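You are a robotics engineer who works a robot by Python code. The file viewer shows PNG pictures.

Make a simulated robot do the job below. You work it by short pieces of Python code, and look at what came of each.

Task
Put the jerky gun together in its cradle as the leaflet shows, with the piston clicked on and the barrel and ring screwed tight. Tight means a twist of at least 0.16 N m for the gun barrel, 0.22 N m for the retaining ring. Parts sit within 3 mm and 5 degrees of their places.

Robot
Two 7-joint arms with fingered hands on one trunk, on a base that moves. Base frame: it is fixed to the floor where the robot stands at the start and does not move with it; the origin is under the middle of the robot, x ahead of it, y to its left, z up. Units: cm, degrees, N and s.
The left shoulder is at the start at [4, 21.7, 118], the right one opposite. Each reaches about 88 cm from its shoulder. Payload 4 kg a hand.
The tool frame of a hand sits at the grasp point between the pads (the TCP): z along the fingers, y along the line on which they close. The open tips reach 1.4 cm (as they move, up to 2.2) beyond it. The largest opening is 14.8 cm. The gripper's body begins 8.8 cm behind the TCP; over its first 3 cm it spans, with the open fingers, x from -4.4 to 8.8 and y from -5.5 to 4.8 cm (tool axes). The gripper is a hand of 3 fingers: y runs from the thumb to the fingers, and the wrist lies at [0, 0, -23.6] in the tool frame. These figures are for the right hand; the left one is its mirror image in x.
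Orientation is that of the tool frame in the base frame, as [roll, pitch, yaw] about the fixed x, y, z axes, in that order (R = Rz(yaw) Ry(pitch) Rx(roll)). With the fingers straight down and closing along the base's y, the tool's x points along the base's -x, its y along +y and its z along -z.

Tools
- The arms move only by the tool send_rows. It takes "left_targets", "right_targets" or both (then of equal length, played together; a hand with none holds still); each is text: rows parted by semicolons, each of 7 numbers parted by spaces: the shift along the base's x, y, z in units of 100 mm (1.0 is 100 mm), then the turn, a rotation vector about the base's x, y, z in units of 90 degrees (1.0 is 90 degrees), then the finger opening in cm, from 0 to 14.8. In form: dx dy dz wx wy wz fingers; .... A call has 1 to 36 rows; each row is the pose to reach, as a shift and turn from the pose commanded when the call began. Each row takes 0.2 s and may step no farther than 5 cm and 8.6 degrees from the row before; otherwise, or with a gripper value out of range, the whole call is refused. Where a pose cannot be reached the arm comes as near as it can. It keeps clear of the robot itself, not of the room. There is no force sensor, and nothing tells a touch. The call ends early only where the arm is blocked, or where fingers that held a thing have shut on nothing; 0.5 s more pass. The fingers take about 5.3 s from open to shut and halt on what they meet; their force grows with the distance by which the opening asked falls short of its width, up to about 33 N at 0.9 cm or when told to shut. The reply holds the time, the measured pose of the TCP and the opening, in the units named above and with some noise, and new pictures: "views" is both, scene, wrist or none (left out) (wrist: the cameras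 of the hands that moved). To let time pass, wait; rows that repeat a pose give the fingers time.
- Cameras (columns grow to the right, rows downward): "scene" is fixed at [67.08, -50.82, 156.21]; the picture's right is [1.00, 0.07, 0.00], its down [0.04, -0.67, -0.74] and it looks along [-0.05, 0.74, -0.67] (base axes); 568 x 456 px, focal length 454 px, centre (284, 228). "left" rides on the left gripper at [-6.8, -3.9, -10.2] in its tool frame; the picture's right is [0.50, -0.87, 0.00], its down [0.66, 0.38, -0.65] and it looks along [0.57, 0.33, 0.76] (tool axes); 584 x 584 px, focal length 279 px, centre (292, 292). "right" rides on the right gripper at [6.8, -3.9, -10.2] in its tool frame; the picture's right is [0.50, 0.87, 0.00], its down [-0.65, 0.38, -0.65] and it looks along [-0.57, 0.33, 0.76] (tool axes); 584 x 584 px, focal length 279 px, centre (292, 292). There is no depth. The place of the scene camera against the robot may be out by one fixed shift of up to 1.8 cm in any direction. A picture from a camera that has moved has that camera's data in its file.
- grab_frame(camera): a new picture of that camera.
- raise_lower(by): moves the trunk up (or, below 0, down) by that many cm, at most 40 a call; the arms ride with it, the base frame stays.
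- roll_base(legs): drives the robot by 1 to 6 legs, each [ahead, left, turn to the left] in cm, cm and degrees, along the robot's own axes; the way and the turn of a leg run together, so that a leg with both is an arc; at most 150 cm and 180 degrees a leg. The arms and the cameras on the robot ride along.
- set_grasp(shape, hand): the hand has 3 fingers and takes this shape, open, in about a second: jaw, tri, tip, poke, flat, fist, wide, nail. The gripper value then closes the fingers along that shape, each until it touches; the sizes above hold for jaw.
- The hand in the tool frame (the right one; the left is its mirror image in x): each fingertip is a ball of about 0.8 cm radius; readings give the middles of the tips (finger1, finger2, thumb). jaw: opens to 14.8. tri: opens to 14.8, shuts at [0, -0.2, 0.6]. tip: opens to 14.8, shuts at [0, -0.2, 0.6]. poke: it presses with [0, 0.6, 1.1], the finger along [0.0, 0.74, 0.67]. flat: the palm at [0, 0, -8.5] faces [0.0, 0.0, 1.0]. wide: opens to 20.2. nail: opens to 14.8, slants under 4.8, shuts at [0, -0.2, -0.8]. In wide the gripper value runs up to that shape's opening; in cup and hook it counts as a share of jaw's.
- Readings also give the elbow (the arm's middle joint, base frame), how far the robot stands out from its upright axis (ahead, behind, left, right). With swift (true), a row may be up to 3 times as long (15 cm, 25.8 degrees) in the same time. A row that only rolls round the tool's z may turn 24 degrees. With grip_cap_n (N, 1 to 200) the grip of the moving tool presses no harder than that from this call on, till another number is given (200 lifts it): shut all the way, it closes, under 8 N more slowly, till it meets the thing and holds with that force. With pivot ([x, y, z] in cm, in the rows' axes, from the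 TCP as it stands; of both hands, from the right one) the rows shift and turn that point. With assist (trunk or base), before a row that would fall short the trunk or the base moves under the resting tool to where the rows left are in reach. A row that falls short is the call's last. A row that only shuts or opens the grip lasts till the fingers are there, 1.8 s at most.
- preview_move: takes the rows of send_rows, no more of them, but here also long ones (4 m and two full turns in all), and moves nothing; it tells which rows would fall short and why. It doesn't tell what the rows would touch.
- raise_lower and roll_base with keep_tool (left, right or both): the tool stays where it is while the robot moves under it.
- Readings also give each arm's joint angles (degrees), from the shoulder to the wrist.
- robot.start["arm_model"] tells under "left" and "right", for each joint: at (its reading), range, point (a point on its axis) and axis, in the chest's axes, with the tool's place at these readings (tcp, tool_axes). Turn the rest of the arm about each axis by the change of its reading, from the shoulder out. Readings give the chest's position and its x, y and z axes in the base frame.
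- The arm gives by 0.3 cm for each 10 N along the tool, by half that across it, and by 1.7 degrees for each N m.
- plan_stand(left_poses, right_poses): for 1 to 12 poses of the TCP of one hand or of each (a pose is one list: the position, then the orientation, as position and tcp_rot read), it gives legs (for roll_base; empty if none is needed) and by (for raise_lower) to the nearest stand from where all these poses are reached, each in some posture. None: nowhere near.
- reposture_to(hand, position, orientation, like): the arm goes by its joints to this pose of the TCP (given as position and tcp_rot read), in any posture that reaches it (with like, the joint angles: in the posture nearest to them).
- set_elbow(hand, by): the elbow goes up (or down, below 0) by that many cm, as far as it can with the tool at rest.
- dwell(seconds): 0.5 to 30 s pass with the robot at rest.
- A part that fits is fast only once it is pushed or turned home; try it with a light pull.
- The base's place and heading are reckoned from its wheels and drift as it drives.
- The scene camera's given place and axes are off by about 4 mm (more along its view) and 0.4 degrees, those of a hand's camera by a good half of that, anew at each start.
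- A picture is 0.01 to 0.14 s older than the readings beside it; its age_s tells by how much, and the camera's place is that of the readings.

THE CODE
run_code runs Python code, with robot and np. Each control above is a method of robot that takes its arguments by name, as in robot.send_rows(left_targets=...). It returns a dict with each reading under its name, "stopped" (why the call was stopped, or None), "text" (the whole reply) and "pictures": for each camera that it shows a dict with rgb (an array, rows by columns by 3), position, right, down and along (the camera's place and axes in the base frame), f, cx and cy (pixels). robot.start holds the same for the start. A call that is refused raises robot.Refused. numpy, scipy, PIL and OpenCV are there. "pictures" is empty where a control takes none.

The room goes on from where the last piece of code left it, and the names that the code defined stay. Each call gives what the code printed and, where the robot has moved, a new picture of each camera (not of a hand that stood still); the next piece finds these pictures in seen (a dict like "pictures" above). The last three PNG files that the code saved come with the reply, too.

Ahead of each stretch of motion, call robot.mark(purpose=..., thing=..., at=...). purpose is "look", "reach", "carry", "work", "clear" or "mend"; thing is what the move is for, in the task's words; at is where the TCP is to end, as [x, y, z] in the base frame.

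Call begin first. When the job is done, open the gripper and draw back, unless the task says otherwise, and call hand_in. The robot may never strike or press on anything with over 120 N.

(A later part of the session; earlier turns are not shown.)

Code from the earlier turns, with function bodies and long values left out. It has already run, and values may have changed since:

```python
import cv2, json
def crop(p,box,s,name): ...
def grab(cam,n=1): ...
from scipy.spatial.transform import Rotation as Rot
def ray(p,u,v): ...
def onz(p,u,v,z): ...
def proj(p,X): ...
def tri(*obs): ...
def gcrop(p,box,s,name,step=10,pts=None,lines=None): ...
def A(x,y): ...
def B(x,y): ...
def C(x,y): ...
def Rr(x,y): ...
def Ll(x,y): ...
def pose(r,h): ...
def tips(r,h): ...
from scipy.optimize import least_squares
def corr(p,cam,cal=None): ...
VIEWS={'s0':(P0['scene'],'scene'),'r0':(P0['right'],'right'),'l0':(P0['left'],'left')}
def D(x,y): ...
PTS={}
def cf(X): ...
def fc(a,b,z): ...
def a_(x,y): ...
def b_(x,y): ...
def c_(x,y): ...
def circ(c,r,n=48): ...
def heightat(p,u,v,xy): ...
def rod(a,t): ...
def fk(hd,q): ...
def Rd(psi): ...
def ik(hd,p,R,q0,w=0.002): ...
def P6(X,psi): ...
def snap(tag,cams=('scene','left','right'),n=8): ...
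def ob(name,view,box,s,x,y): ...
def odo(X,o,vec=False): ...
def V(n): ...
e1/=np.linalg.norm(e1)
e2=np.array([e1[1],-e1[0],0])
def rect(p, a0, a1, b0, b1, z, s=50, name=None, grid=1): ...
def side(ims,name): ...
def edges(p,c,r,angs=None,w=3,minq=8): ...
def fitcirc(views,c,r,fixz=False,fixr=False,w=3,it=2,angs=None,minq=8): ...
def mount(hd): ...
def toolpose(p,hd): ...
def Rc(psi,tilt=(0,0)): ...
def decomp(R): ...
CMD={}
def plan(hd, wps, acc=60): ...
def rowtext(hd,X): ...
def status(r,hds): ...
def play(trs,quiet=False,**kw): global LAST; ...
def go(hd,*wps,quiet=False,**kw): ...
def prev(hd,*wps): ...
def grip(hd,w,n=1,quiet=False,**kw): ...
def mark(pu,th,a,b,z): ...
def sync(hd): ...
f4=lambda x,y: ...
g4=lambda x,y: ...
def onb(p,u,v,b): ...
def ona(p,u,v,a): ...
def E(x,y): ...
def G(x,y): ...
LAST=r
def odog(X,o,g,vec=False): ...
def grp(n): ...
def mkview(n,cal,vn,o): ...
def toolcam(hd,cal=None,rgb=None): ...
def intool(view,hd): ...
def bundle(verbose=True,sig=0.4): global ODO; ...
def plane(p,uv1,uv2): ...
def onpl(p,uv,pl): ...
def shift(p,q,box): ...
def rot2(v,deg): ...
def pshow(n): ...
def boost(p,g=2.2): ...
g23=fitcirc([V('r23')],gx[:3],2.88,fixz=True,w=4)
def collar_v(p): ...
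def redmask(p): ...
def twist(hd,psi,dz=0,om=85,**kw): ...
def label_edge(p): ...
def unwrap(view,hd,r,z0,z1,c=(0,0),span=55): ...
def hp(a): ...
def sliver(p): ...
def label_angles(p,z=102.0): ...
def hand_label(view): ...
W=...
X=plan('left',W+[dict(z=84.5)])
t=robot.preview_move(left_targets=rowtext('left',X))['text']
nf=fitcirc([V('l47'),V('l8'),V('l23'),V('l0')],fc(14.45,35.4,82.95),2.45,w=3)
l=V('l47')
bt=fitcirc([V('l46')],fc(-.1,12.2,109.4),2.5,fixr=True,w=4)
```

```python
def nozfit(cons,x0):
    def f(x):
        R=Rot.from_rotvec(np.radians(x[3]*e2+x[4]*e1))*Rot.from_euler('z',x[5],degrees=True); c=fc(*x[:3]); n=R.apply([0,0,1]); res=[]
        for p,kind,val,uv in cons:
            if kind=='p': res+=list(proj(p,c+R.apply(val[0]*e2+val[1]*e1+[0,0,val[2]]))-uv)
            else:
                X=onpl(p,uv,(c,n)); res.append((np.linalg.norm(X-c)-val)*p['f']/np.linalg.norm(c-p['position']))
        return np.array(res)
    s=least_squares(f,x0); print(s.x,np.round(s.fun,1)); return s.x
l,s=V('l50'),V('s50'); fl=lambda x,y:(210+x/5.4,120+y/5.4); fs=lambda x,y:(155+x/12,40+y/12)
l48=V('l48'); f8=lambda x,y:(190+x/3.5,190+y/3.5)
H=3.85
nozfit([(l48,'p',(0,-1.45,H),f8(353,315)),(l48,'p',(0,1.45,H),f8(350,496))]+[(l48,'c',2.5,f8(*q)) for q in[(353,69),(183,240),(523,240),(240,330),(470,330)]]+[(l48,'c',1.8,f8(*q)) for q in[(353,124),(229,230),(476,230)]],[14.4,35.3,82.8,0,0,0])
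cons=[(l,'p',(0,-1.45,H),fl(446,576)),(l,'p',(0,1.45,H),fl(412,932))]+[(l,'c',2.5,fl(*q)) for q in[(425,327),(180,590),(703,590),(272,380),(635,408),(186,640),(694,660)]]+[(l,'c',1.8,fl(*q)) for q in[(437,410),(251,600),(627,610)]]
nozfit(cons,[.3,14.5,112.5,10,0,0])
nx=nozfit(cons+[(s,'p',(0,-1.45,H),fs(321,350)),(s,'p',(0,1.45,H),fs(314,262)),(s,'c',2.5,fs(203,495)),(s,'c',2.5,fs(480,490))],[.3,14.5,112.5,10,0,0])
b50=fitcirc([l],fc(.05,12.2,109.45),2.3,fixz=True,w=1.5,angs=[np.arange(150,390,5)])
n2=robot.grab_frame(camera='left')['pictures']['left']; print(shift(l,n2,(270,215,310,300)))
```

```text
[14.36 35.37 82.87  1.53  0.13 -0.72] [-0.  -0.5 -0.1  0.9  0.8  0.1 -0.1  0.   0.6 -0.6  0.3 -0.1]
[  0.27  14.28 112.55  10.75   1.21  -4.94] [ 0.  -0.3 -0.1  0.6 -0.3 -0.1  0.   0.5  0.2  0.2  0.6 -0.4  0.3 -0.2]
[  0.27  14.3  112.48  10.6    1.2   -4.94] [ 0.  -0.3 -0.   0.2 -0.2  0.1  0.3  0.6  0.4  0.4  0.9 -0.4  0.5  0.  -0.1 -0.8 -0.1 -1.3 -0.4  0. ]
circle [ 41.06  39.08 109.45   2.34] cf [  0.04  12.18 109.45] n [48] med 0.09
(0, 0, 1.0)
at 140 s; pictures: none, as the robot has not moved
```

```python
def correct(hd,view,obj,target,dta,dtb,dpsi):
    """command that takes the held point obj (cradle frame) to target while undoing its tilt and yaw"""
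    t,_=toolpose(VIEWS[view][0],hd); c=CMD[hd]
    dR=(Rot.from_rotvec(np.radians(dta*e2+dtb*e1))*Rot.from_euler('z',dpsi,degrees=True)).inv()
    tn=fc(*target)-dR.apply(fc(*obj)-t); d=cf(tn)-cf(t); ps,tl_=decomp(dR*Rc(c[3],c[4:6])); ps=c[3]+(ps-c[3]+180)%360-180
    return dict(a=c[0]+d[0],b=c[1]+d[1],z=c[2]+d[2],psi=ps,ta=tl_[0],tb=tl_[1])
w=correct('left','l50',nx[:3],(0.04,12.18,110.9),9.5,1.1,-4.9); print(w)
go('left',dict(w,v=5,om=14))
snap('51',('left','scene'),8); print(shift(V('l50'),V('l51'),(270,215,310,300)))
gcrop(boost(V('l51'),1.5),(210,120,370,350),5.4,'b.png')
gcrop(V('s51'),(155,40,215,120),12,'a.png')
```

```text
{'a': np.float64(-0.09237702316937024), 'b': np.float64(13.80844464829294), 'z': np.float64(113.24171887837917), 'psi': np.float64(-55.099999999999994), 'ta': np.float64(-9.371321698362507), 'tb': np.float64(-1.907440595614993)}
left cmd [ -0.09  13.81 113.24 -55.1   -9.37  -1.91   0.  ] 
   read [ -0.05  13.48 113.43] -55.22 [-9.28 -1.73] w 1.71 | cam [ -0.22  13.57 113.29] -55.22 [-9.5  -1.74] 
   tips [[-1.19, 0.7, 0.38], [0.97, 0.53, 0.45], [0.07, -1.33, 0.5]] q [-28.0, 134.1, 51.3, 127.9, -73.5, 80.2, -94.3]
   t 141.6 stopped None chest [9.18, 16.34, 117.86]
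(0, 0, 0.93)
at 142 s; pictures: scene, left, b.png, a.png
```

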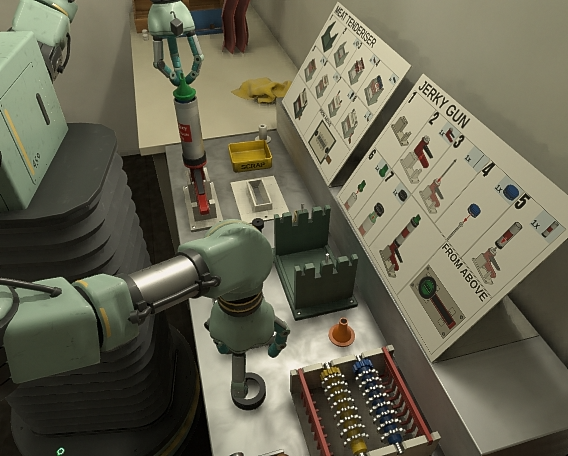

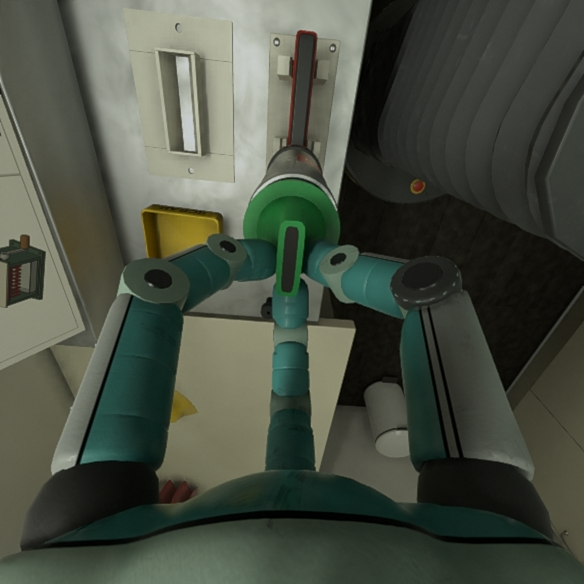

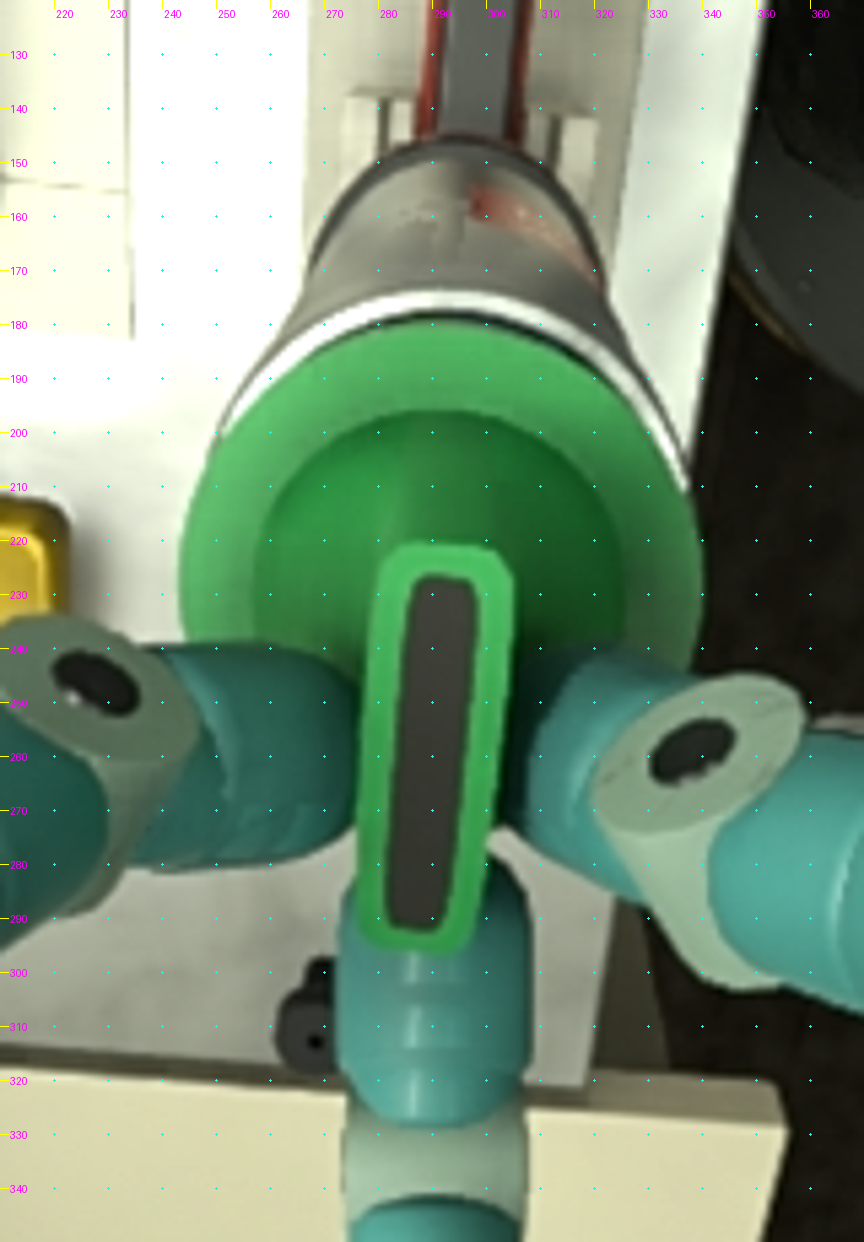

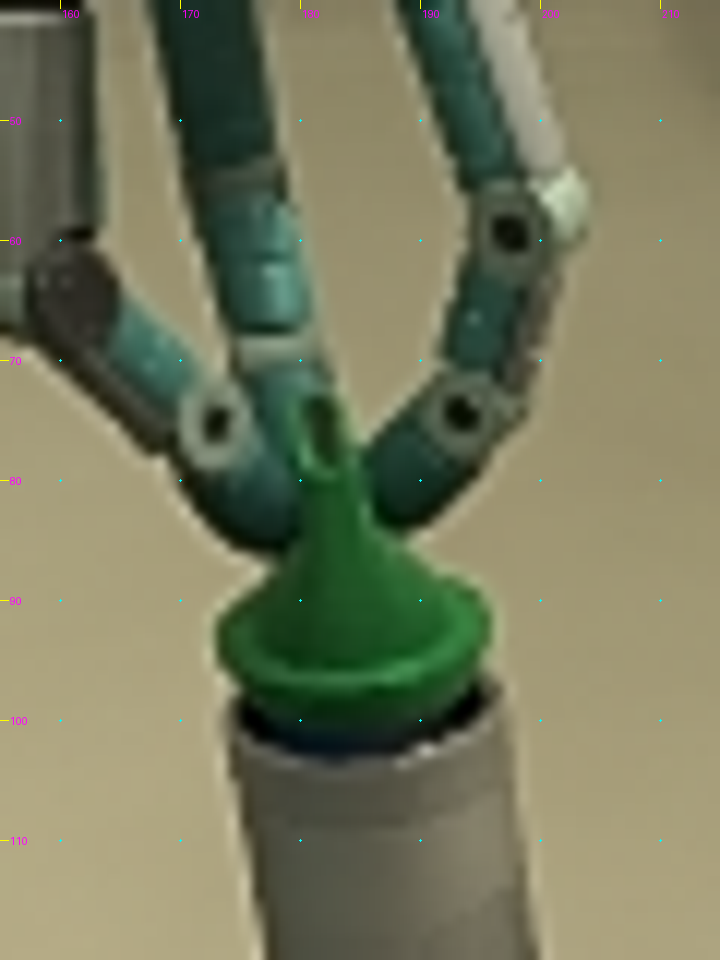

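```python
l=V('l51'); n51=nozfit([(l,)+c[1:] for c in cons],[0,12.2,110.9,0,0,0])
b51=fitcirc([l],fc(.0,12.2,109.45),2.34,fixz=True,fixr=True,w=2,angs=[np.arange(235,306,3)])
d=cf(b51[:3])[:2]-n51[:2]; print(d); assert np.abs(d).max()<.25
go('left',dict(da=d[0],db=d[1],dz=-.35,v=2),dict(dz=-.85,v=1.5))
snap('52',('left','scene'),8); print(shift(V('l50'),V('l52'),(270,215,310,300)))
gcrop(boost(V('l52'),1.5),(210,120,370,350),5.4,'b.png')
gcrop(V('s52'),(155,40,215,120),12,'a.png')
```

```text
[ -0.13  12.28 110.84   1.17   0.43  -0.4 ] [ 0.  -0.3 -0.1  0.6 -0.3 -0.1  0.   0.5  0.2  0.2  0.6 -0.4  0.3 -0.2]
circle [ 40.88  39.04 109.45   2.34] cf [ -0.15  12.19 109.45] n [24] med 0.06
[-0.02 -0.09]
left cmd [ -0.11  13.72 112.04 -55.1   -9.37  -1.91   0.  ] 
   read [ -0.26  13.5  112.28] -55.24 [-9.47 -1.62] w 1.71 | cam [ -0.19  13.62 112.19] -55.24 [-9.49 -1.68] 
   tips [[-1.19, 0.7, 0.38], [0.97, 0.53, 0.45], [0.0, -1.44, 0.56]] q [-28.9, 134.0, 50.8, 129.3, -74.4, 78.2, -92.6]
   t 142.8 stopped None chest [9.17, 16.34, 117.87]
(0, 0, 0.92)
at 143 s; pictures: scene, left, b.png, a.png
```

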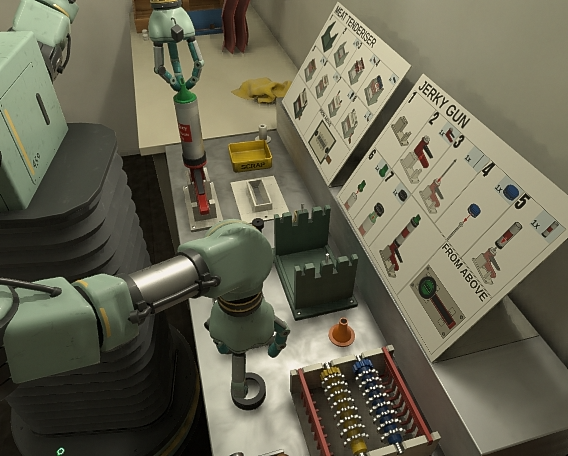

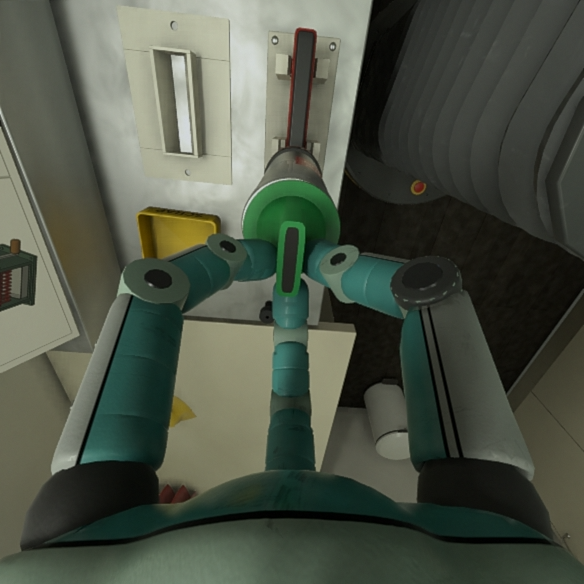

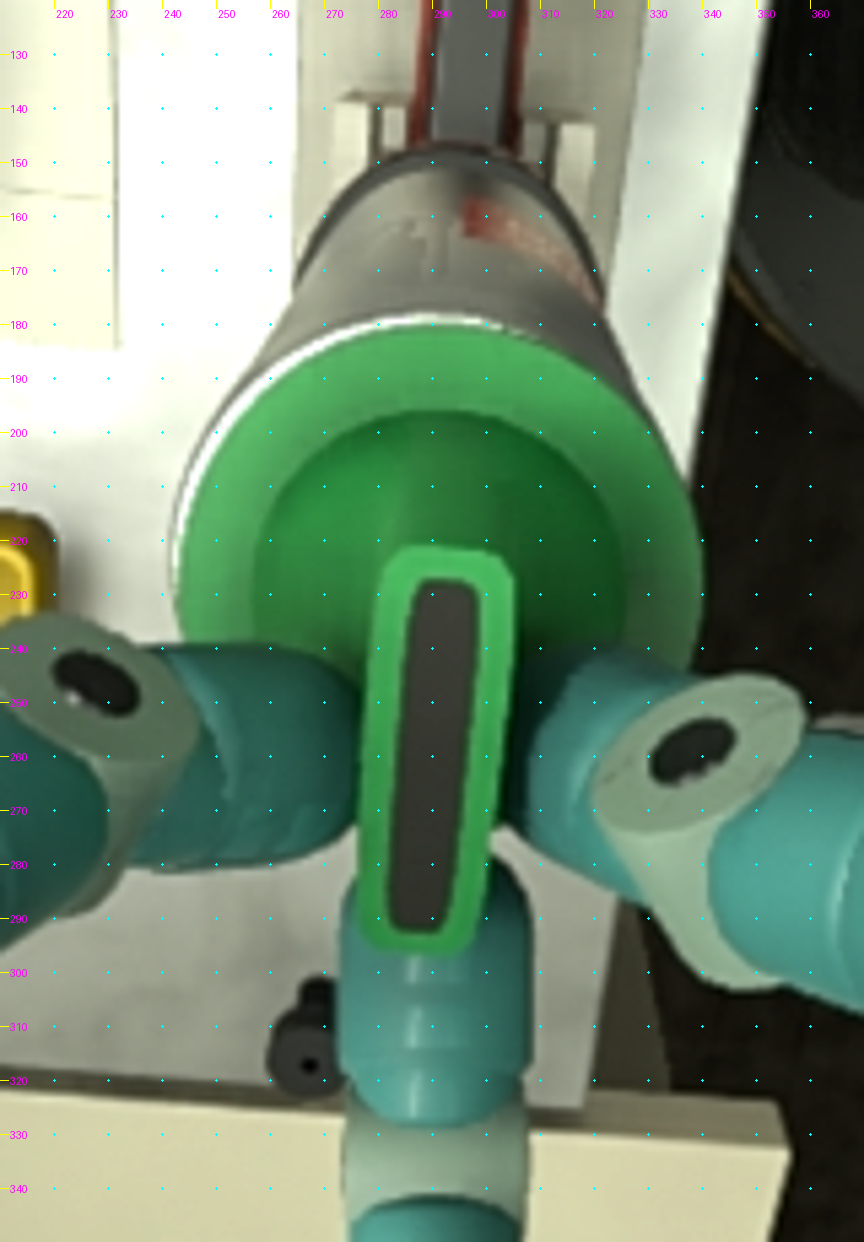

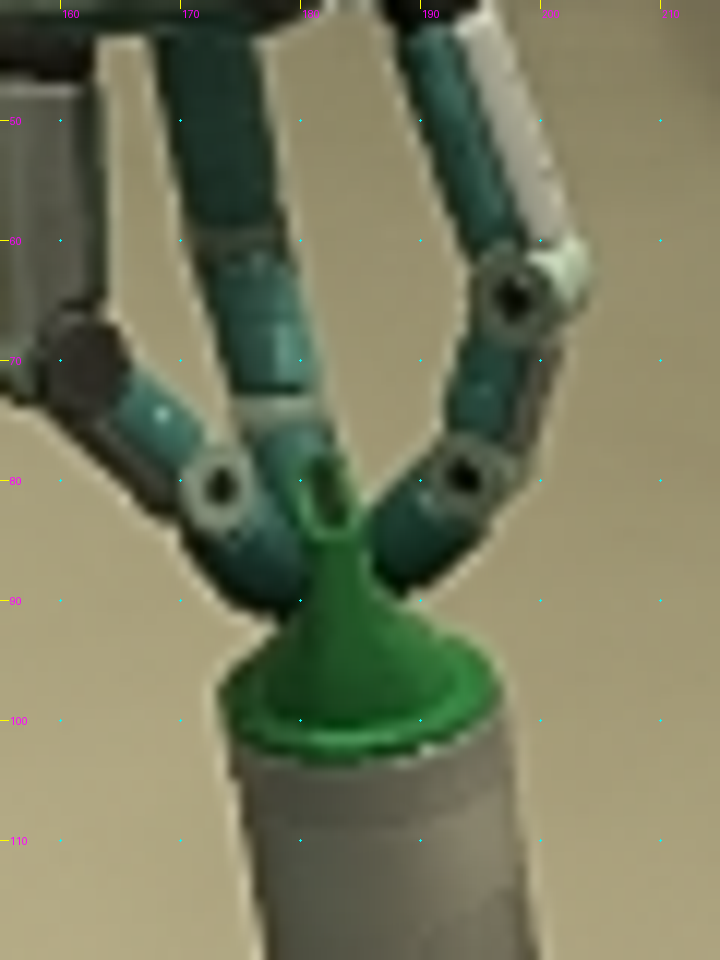

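```python
mark('clear','nozzle',3,42,117)
grip('left',5.2,quiet=True)
snap('53',('left','scene'),8)
gcrop(boost(V('l53'),1.5),(210,120,370,350),5.4,'b.png')
def slot_yaw(p,z=113.55,c=(0,12.2),name=None):
    im=rect(p,c[0]-2.2,c[0]+2.2,c[1]-2.2,c[1]+2.2,z,80,grid=100); a=np.array(im).astype(float)
    g=(a[...,1]-a[...,0])/(a[...,1]+a[...,0]+5); m=(g<.12).astype(np.uint8)
    n,lab=cv2.connectedComponents(m); h=lab.shape[0]//2
    w=lab[h-30:h+30,h-30:h+30]; k=np.bincount(w[w>0]).argmax(); ys,xs=np.where(lab==k)
    P=np.stack([xs,-ys],1)/80; ev,evec=np.linalg.eigh(np.cov(P.T)); d=evec[:,1]*np.sign(evec[1,1])
    print('slot yaw %.1f'%np.degrees(np.arctan2(-d[0],d[1])),'centre',(P.mean(0)+[c[0]-2.2,c[1]+2.2]),'size',np.sqrt(12*ev)); return im
slot_yaw(V('l53')).save('c.png')
go('left',dict(z=117.5,b=14.3,w=6,v=10,r=1.5),dict(a=3,b=42,z=117,ta=0,tb=0,v=20))
snap('54',('scene','right'),8)
gcrop(V('s54'),(155,60,215,140),12,'a.png')
g54=fitcirc([V('r54'),V('s0'),V('r15')],g23[:3],2.87,w=2)
fitcirc([V('r54')],g54[:3],2.87,fixz=True,w=2);fitcirc([V('r54')],g54[:3],1.88,fixz=True,w=2)
```

```text
slot yaw 0.2 centre [-0.09 12.05] size [0.4  2.66]
left cmd [  3.   42.  117.  -55.1   0.    0.    6. ] 
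   read [  3.05  41.74 117.42] -55.02 [0.05 0.28] w 5.97 | cam [  2.98  41.66 117.08] -55.06 [-0.08  0.18] 
   tips [[-3.31, 1.82, 0.61], [3.33, 1.93, 0.55], [0.02, -3.83, 0.51]] q [3.9, 116.1, 14.2, 104.9, -102.7, 123.5, -157.3]
   t 147.6 stopped None chest [9.15, 16.52, 118.05]
circle [ 60.04 -13.64  83.93   2.92] cf [  0.6  -43.85  83.93] n [56, 57, 23] med 0.16
circle [ 60.04 -13.63  83.93   2.93] cf [  0.6  -43.85  83.93] n [56] med 0.18
circle [ 60.05 -13.55  83.93   1.89] cf [  0.64 -43.78  83.93] n [51] med 0.25
at 148 s; pictures: scene, left, b.png, c.png, a.png
```

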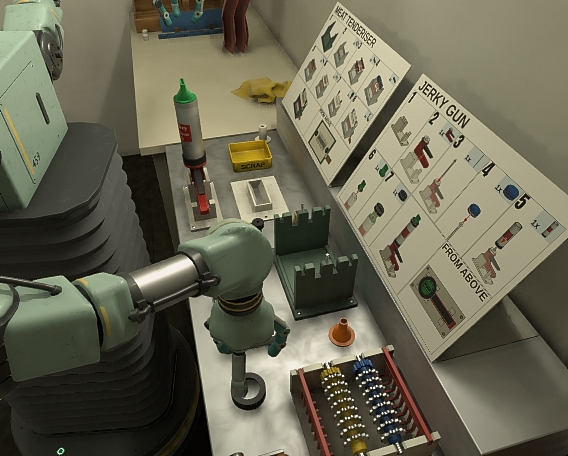

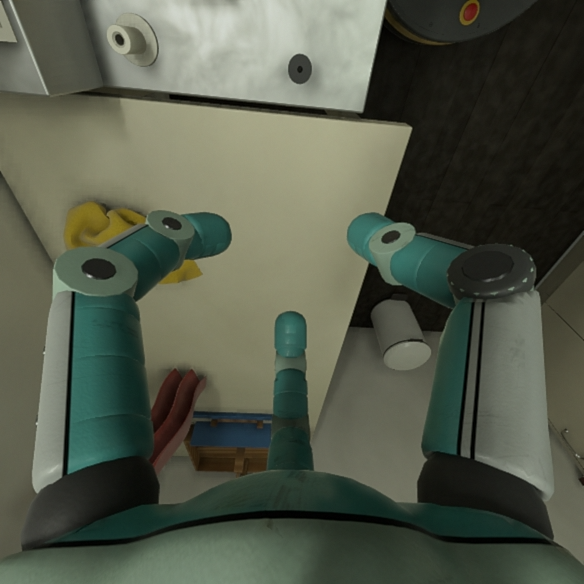

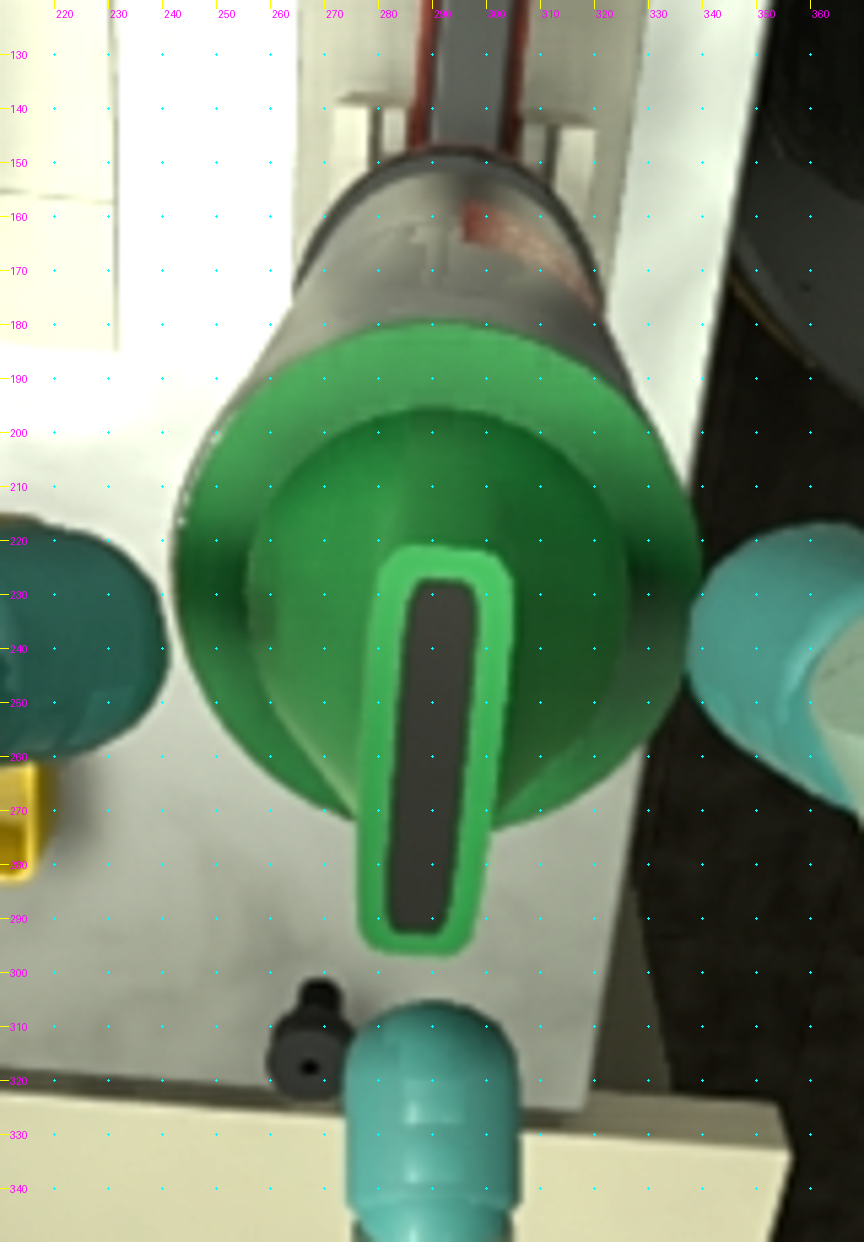

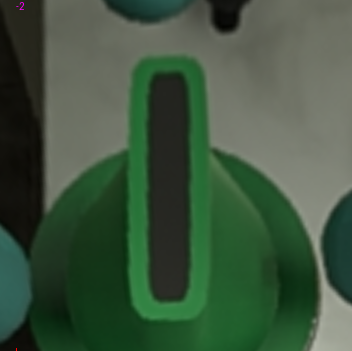

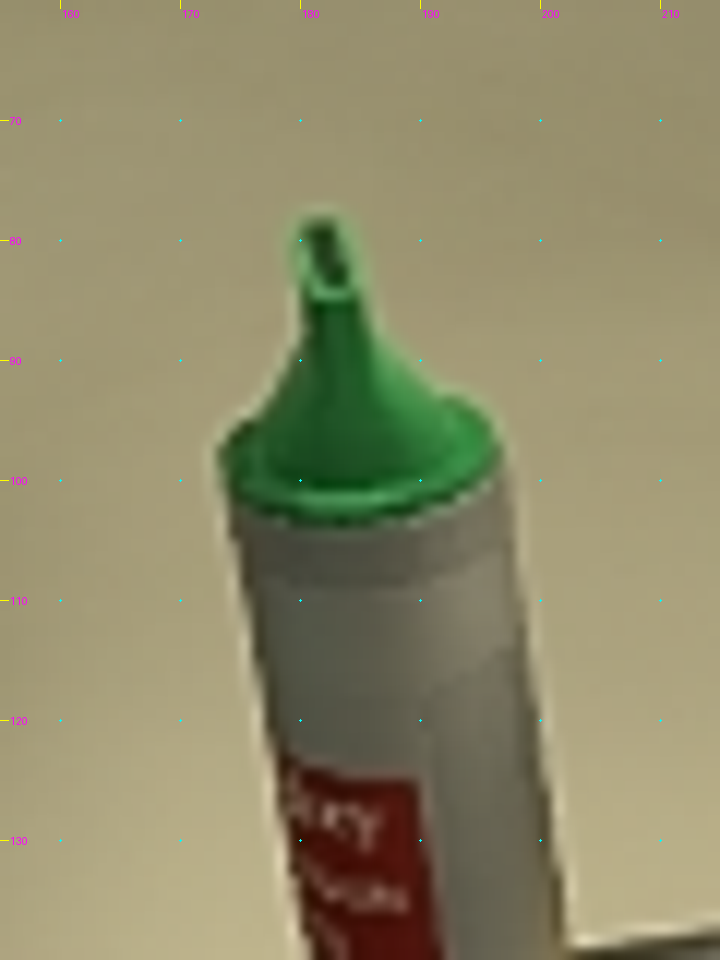

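```python
print(CMD['right']); p,R=toolpose(VIEWS['r54'][0],'right'); print(cf(p),cf(LAST['right_position']),decomp(R))
dd=CMD['right'][:3]-(cf(p)+cf(LAST['right_position']))/2; print(dd)
mark('reach','retaining ring',.62,-43.82,83.75)
go('right',dict(a=.62+dd[0],b=-43.82+dd[1],z=87,psi=230,v=10,r=1),dict(z=83.72+dd[2],w=7.1,psi=232,v=6))
snap('55',('right',),6); g55=fitcirc([V('r55'),V('r54')],g54[:3],2.92,w=3,minq=5);fitcirc([V('r55')],g55[:3],1.89,fixz=True,w=3,minq=5)
grip('right',0,grip_cap_n=14)
snap('56',('right','scene'),6)
side([crop(boost(V(n),1.6),(180,180,400,370),3.2,'b.png') for n in('r55','r56')],'b.png')
```

```text
[  0.6 -43.9  92.  220.    0.    0.    7.6]
[  0.8  -43.59  92.09] [  0.59 -43.78  92.04] (np.float64(-139.95307172656445), array([-0.19,  0.28]))
[-0.09 -0.21 -0.06]
right cmd [  0.53 -44.03  83.66 232.     0.     0.     7.1 ] 
   read [  0.43 -44.01  83.62] -128.02 [-0.24  0.18] w 7.1 | cam [  0.69 -43.78  83.7 ] -127.88 [-0.15  0.21] 
   tips [[3.8, 2.04, 0.65], [-3.69, 2.24, 0.55], [-0.04, -4.44, 0.61]] q [96.0, 59.3, -119.0, 101.1, -113.8, 78.1, -133.6]
   t 149.3 stopped None chest [9.15, 16.53, 118.05]
circle [ 60.06 -13.52  84.11   2.91] cf [  0.66 -43.75  84.11] n [42, 58] med 0.29
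circle [ 60.13 -13.51  84.11   1.92] cf [  0.73 -43.77  84.11] n [55] med 0.11
right cmd [  0.53 -44.03  83.66 232.     0.     0.     0.  ] 
   read [  0.45 -43.99  83.61] -128.02 [-0.3   0.11] w 5.38 | cam [  0.71 -43.76  83.69] -127.87 [-0.15  0.18] 
   tips [[2.98, 1.75, 0.5], [-2.98, 1.7, 0.58], [0.04, -3.33, 0.52]] q [96.0, 59.3, -119.0, 101.1, -113.8, 78.1, -133.6]
   t 150.7 stopped None chest [9.15, 16.52, 118.05]
at 151 s; pictures: scene, right, b.png
```

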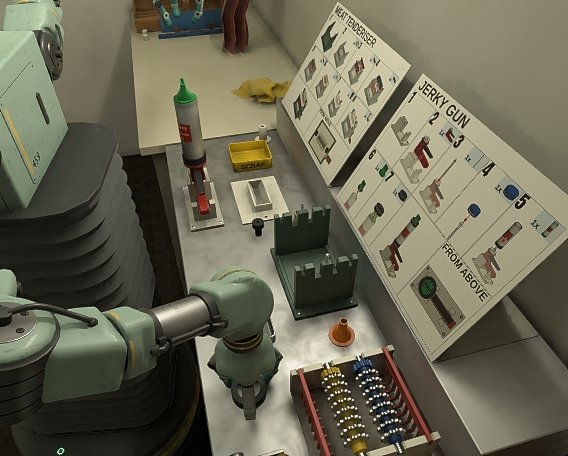

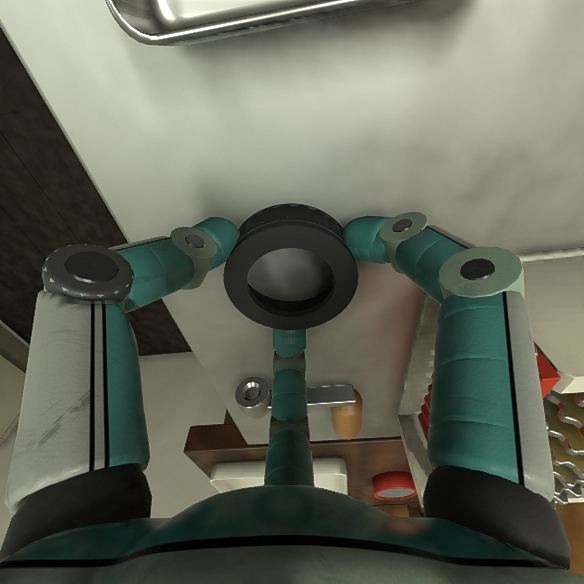

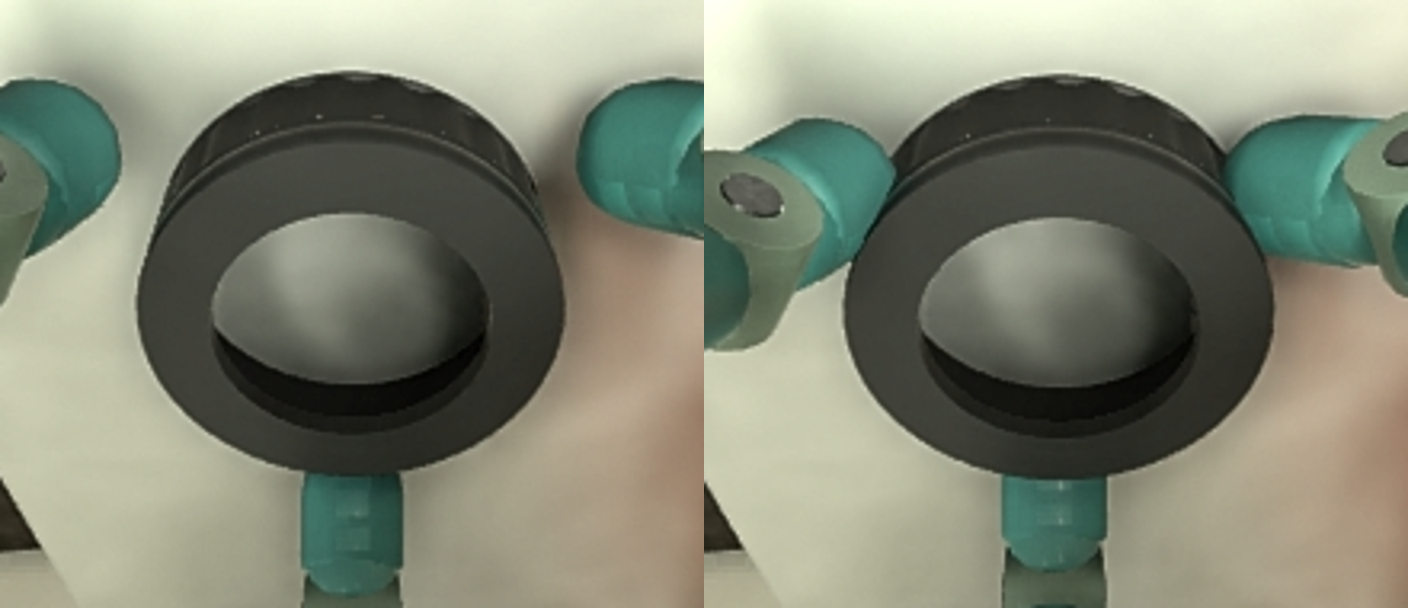

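```python
W=[dict(z=95,psi=238,v=12,r=3),dict(a=1,b=-8,z=117,psi=280,v=20,r=8),dict(a=.3,b=7.2,z=117,psi=292,v=16)]
X=plan('right',W+[dict(a=0,b=12.2,psi=296),dict(z=109)]); t=robot.preview_move(right_targets=rowtext('right',X))['text']; print(t); assert t.startswith('every')
mark('carry','retaining ring',0,12.2,110.5)
go('right',*W)
snap('57',('right','scene'),8)
gcrop(V('r57'),(160,110,400,350),4.5,'b.png',step=20,lines=[circ(fc(0,12.15,109.72),2.5)])
gcrop(V('s57'),(155,50,215,130),12,'a.png')
```

```text
every row is in reach
right fingertips at the last pose, as now bent (base frame): [[40.0, 42.5, 108.5], [44.2, 38.2, 108.5], [38.6, 36.8, 108.5]]
right cmd [  0.3   7.2 117.  292.    0.    0.    0. ] 
   read [  0.22   7.18 116.95] -67.72 [ 0.11 -0.28] w 5.37 | cam [  0.29   7.37 116.92] -67.72 [ 0.09 -0.04] 
   tips [[3.01, 1.7, 0.49], [-2.99, 1.87, 0.44], [0.04, -3.33, 0.52]] q [127.0, -5.4, -92.0, 84.7, -87.1, 106.9, -158.3]
   t 156.3 stopped None chest [9.08, 16.68, 117.99]
at 156 s; pictures: scene, right, b.png, a.png
```

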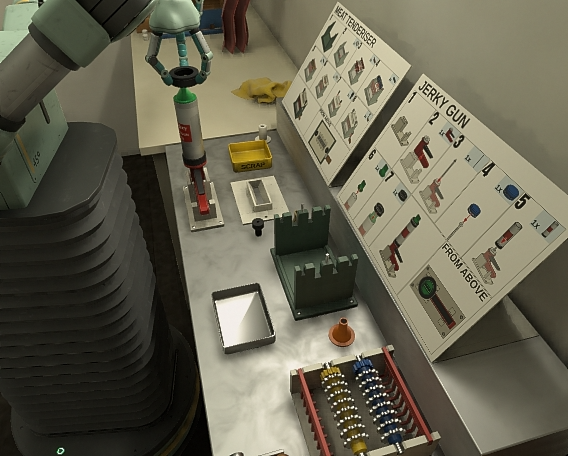

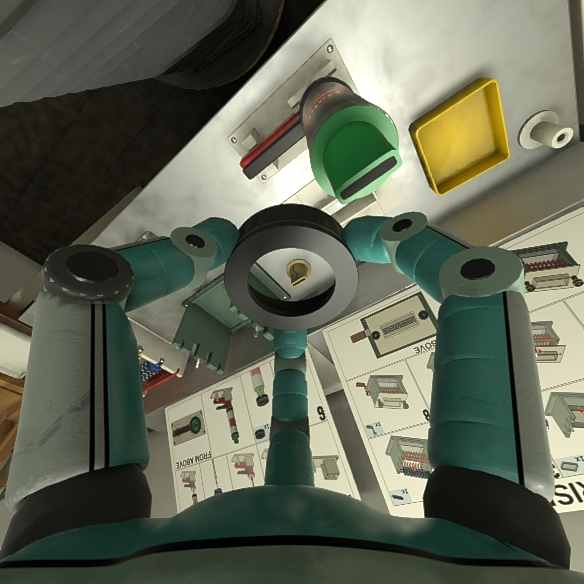

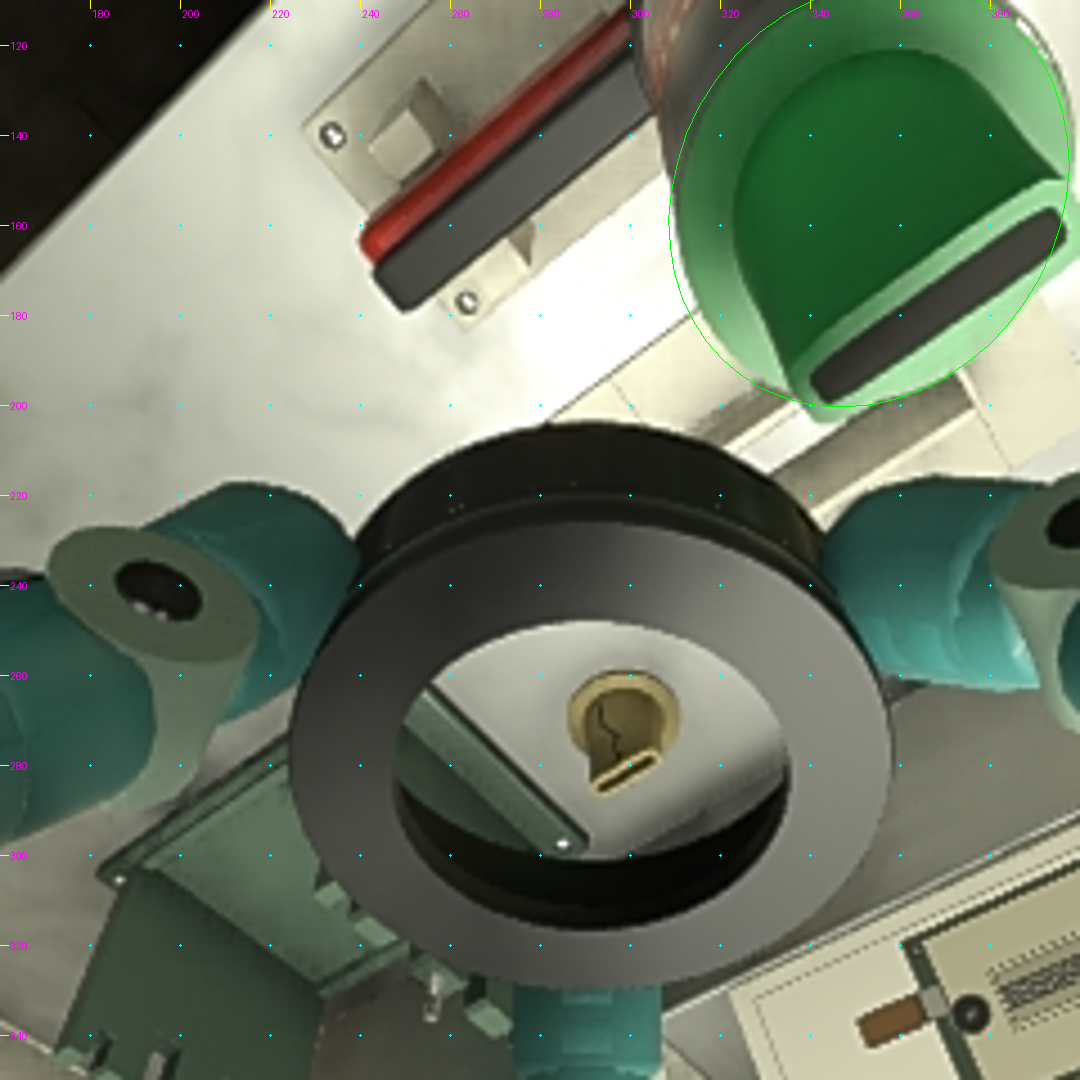

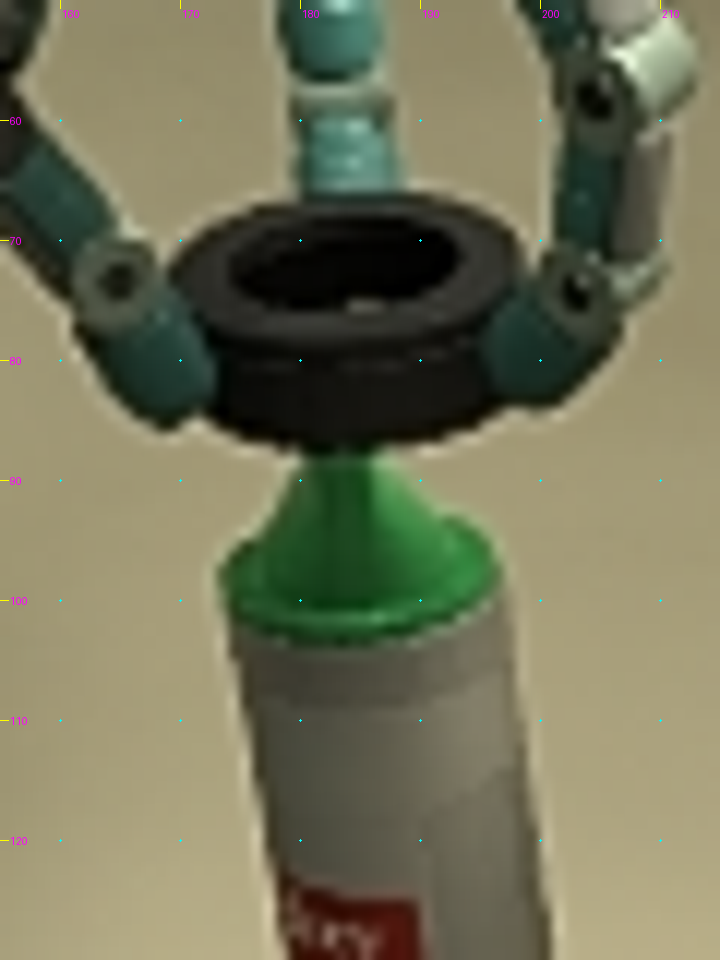

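```python
r_,s=V('r57'),V('s57')
def fitcirc3(p,c,r,w=3,minq=6,angs=None):
    x=np.array([*c,0,0.])
    uv=edges(p,np.array(c),r,angs,w,minq)
    def f(x):
        n=Rot.from_rotvec(np.radians(x[3]*e2+x[4]*e1)).apply([0,0,1])
        return np.array([(np.linalg.norm(onpl(p,q,(x[:3],n))-x[:3])-r)*20 for q in uv])
    s=least_squares(f,x,loss='cauchy',f_scale=.4); print('3d',cf(s.x[:3]),s.x[3:],len(uv),np.median(abs(s.fun)).round(2)); return s.x
ri=fitcirc([r_],fc(.3,7.37,117.35),1.92,fixr=True,w=3); fitcirc([r_],ri[:3],2.91,fixr=True,w=2,angs=[np.arange(235,415,4)])
fitcirc3(r_,ri[:3],1.92,w=1.5)
x=fitcirc([V('r55')],g55[:3],1.92,fixr=True,w=3); fitcirc3(V('r55'),x[:3],1.92,w=1.5)
print('nozzle'); nb=fitcirc([r_],fc(-.05,12.2,109.72),1.8,fixz=True,w=3,angs=[np.arange(70,260,4)]); nf_=fitcirc([r_],nb[:3],2.5,fixz=True,w=2,angs=[np.arange(60,330,4)])
slot_yaw(r_)
print('scene'); fitcirc([s],ri[:3],1.92,fixz=True,w=1.5); fitcirc([V('s54')],nb[:3],2.5,fixz=True,w=1.2,angs=[np.r_[np.arange(-25,30,4),np.arange(150,205,4)]])
```

```text
circle [ 42.92  34.72 117.39   1.92] cf [  0.36   7.45 117.39] n [60] med 0.09
circle [ 42.96  34.7  117.31   2.91] cf [  0.39   7.41 117.31] n [42] med 0.16
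3d [  0.35   7.45 117.39] [0.1  0.07] 60 0.09
circle [ 60.13 -13.51  84.12   1.92] cf [  0.73 -43.76  84.12] n [55] med 0.11
3d [  0.72 -43.79  84.08] [-0.54 -0.07] 55 0.09
nozzle
circle [ 41.02  39.14 109.72   1.79] cf [  0.02  12.25 109.72] n [44] med 0.09
circle [ 41.04  39.16 109.72   2.48] cf [  0.04  12.26 109.72] n [61] med 0.29
slot yaw 0.1 centre [-0.07 12.27] size [0.41 2.64]
scene
circle [ 42.97  34.3  117.39   1.9 ] cf [  0.27   7.04 117.39] n [49] med 0.13
circle [ 41.15  38.55 109.72   2.53] cf [ -0.06  11.64 109.72] n [28] med 0.19
at 156 s; pictures: none, as the robot has not moved
```

```python
go('right',dict(a=-.04,b=12.02,z=116.5,v=8,r=.7),dict(z=111.8,v=4))
snap('58',('right','scene'),8)
r_=V('r58'); ri=fitcirc([r_],fc(.0,12.26,112.2),1.92,fixr=True,w=3); slot_yaw(r_)
gcrop(r_,(180,130,400,350),4.5,'b.png',step=0,lines=[circ(fc(.02,12.26,109.72),2.5)])
gcrop(V('s58'),(155,50,215,130),12,'a.png')
```

```text
right cmd [ -0.04  12.02 111.8  292.     0.     0.     0.  ] 
   read [ -0.16  12.09 111.79] -67.72 [ 0.11 -0.28] w 5.37 | cam [  0.    12.11 111.77] -67.7 [ 0.08 -0.1 ] 
   tips [[3.01, 1.7, 0.49], [-2.99, 1.87, 0.44], [0.04, -3.33, 0.52]] q [122.5, -12.7, -93.1, 82.9, -89.0, 101.5, -151.5]
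   t 158.8 stopped None chest [9.07, 16.72, 117.99]
circle [ 41.12  39.1  112.21   1.92] cf [  0.1   12.17 112.21] n [54] med 0.13
slot yaw -0.0 centre [-0.15 12.37] size [0.38 2.59]
at 159 s; pictures: scene, right, b.png, a.png
```

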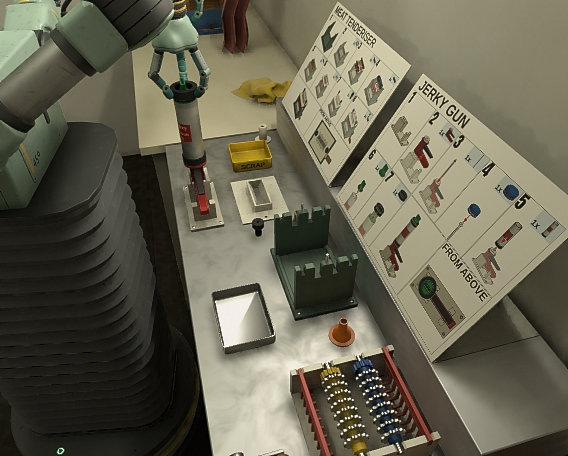

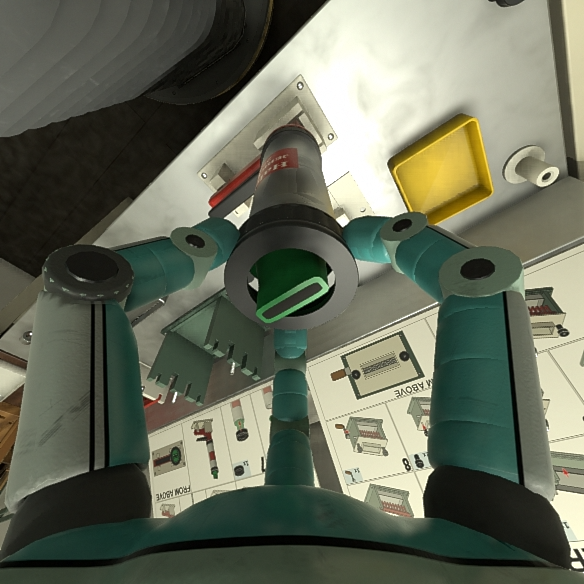

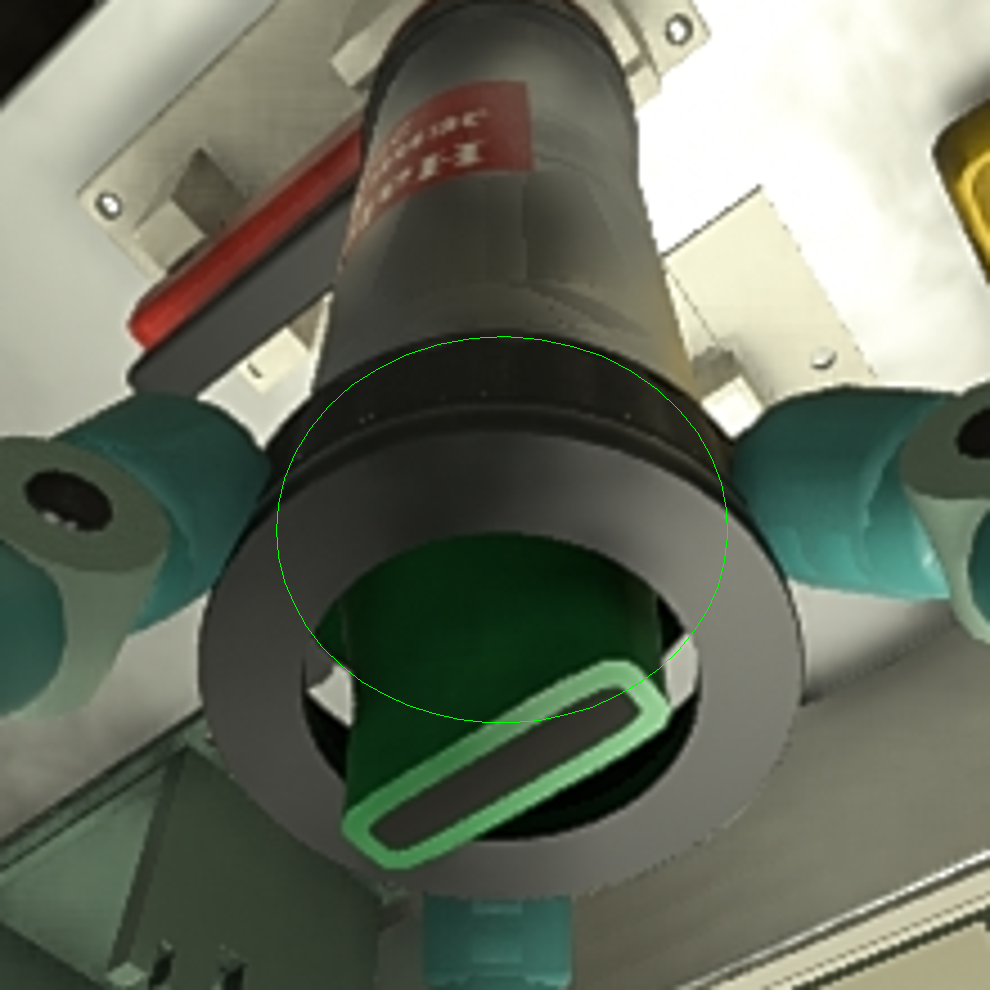

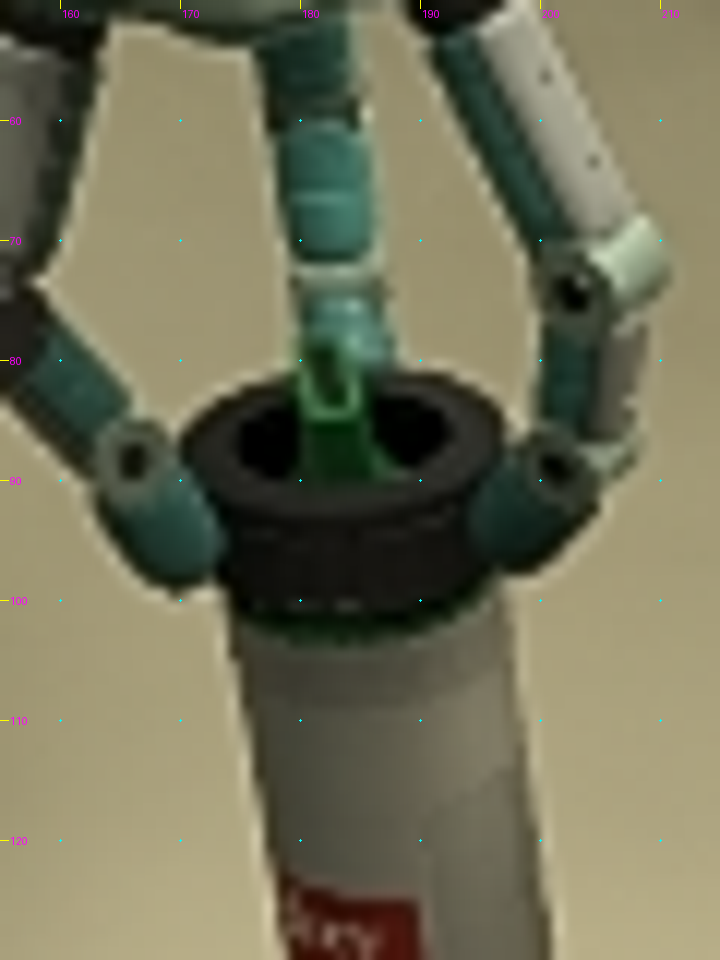

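```python
go('right',dict(da=-.05,db=.08,z=111.5,psi=302,v=2),dict(z=110.3,v=1.6))
def rshow(k,ref='58'):
    snap(k,('right','scene'),8); r_=V('r'+k)
    ri=fitcirc([r_],fc(.03,12.25,cf(LAST['right_position'])[2]+.45),1.92,fixr=True,w=4,minq=5)
    try: slot_yaw(r_,113.35)
    except Exception as e: print('slot?',e)
    g=V('s'+k)['rgb'][100:116,182:188,1].astype(float).mean(1); m=(g.min()+g[-2:].mean())/2; i=np.where(g<m)[0][-1]; print('ring bottom v',round(100.5+i+(m-g[i])/(g[i+1]-g[i]),2))
    side([crop(boost(V('r'+n),1.5),(180,180,400,380),3.2,'b.png') for n in(ref,k)],'b.png')
    side([crop(V('s'+n),(160,65,215,150),10,'a.png') for n in(ref,k)],'a.png')
rshow('59')
```

```text
right cmd [ -0.09  12.1  110.3  302.     0.     0.     0.  ] 
   read [ -0.34  12.3  110.57] -57.82 [ 0.11 -0.17] w 5.38 | cam [ -0.11  12.29 110.56] -57.83 [ 0.05 -0.13] 
   tips [[3.02, 1.79, 0.54], [-2.99, 1.87, 0.44], [0.04, -3.33, 0.52]] q [121.2, -13.0, -93.6, 83.7, -89.6, 100.2, -159.9]
   t 160.5 stopped None chest [9.03, 16.65, 118.0]
circle [ 40.93  39.24 111.06   1.92] cf [ -0.03  12.37 111.06] n [50] med 0.12
slot yaw -0.6 centre [-0.06 12.33] size [0.38 2.65]
ring bottom v 105.8
at 160 s; pictures: scene, right, b.png, a.png
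```

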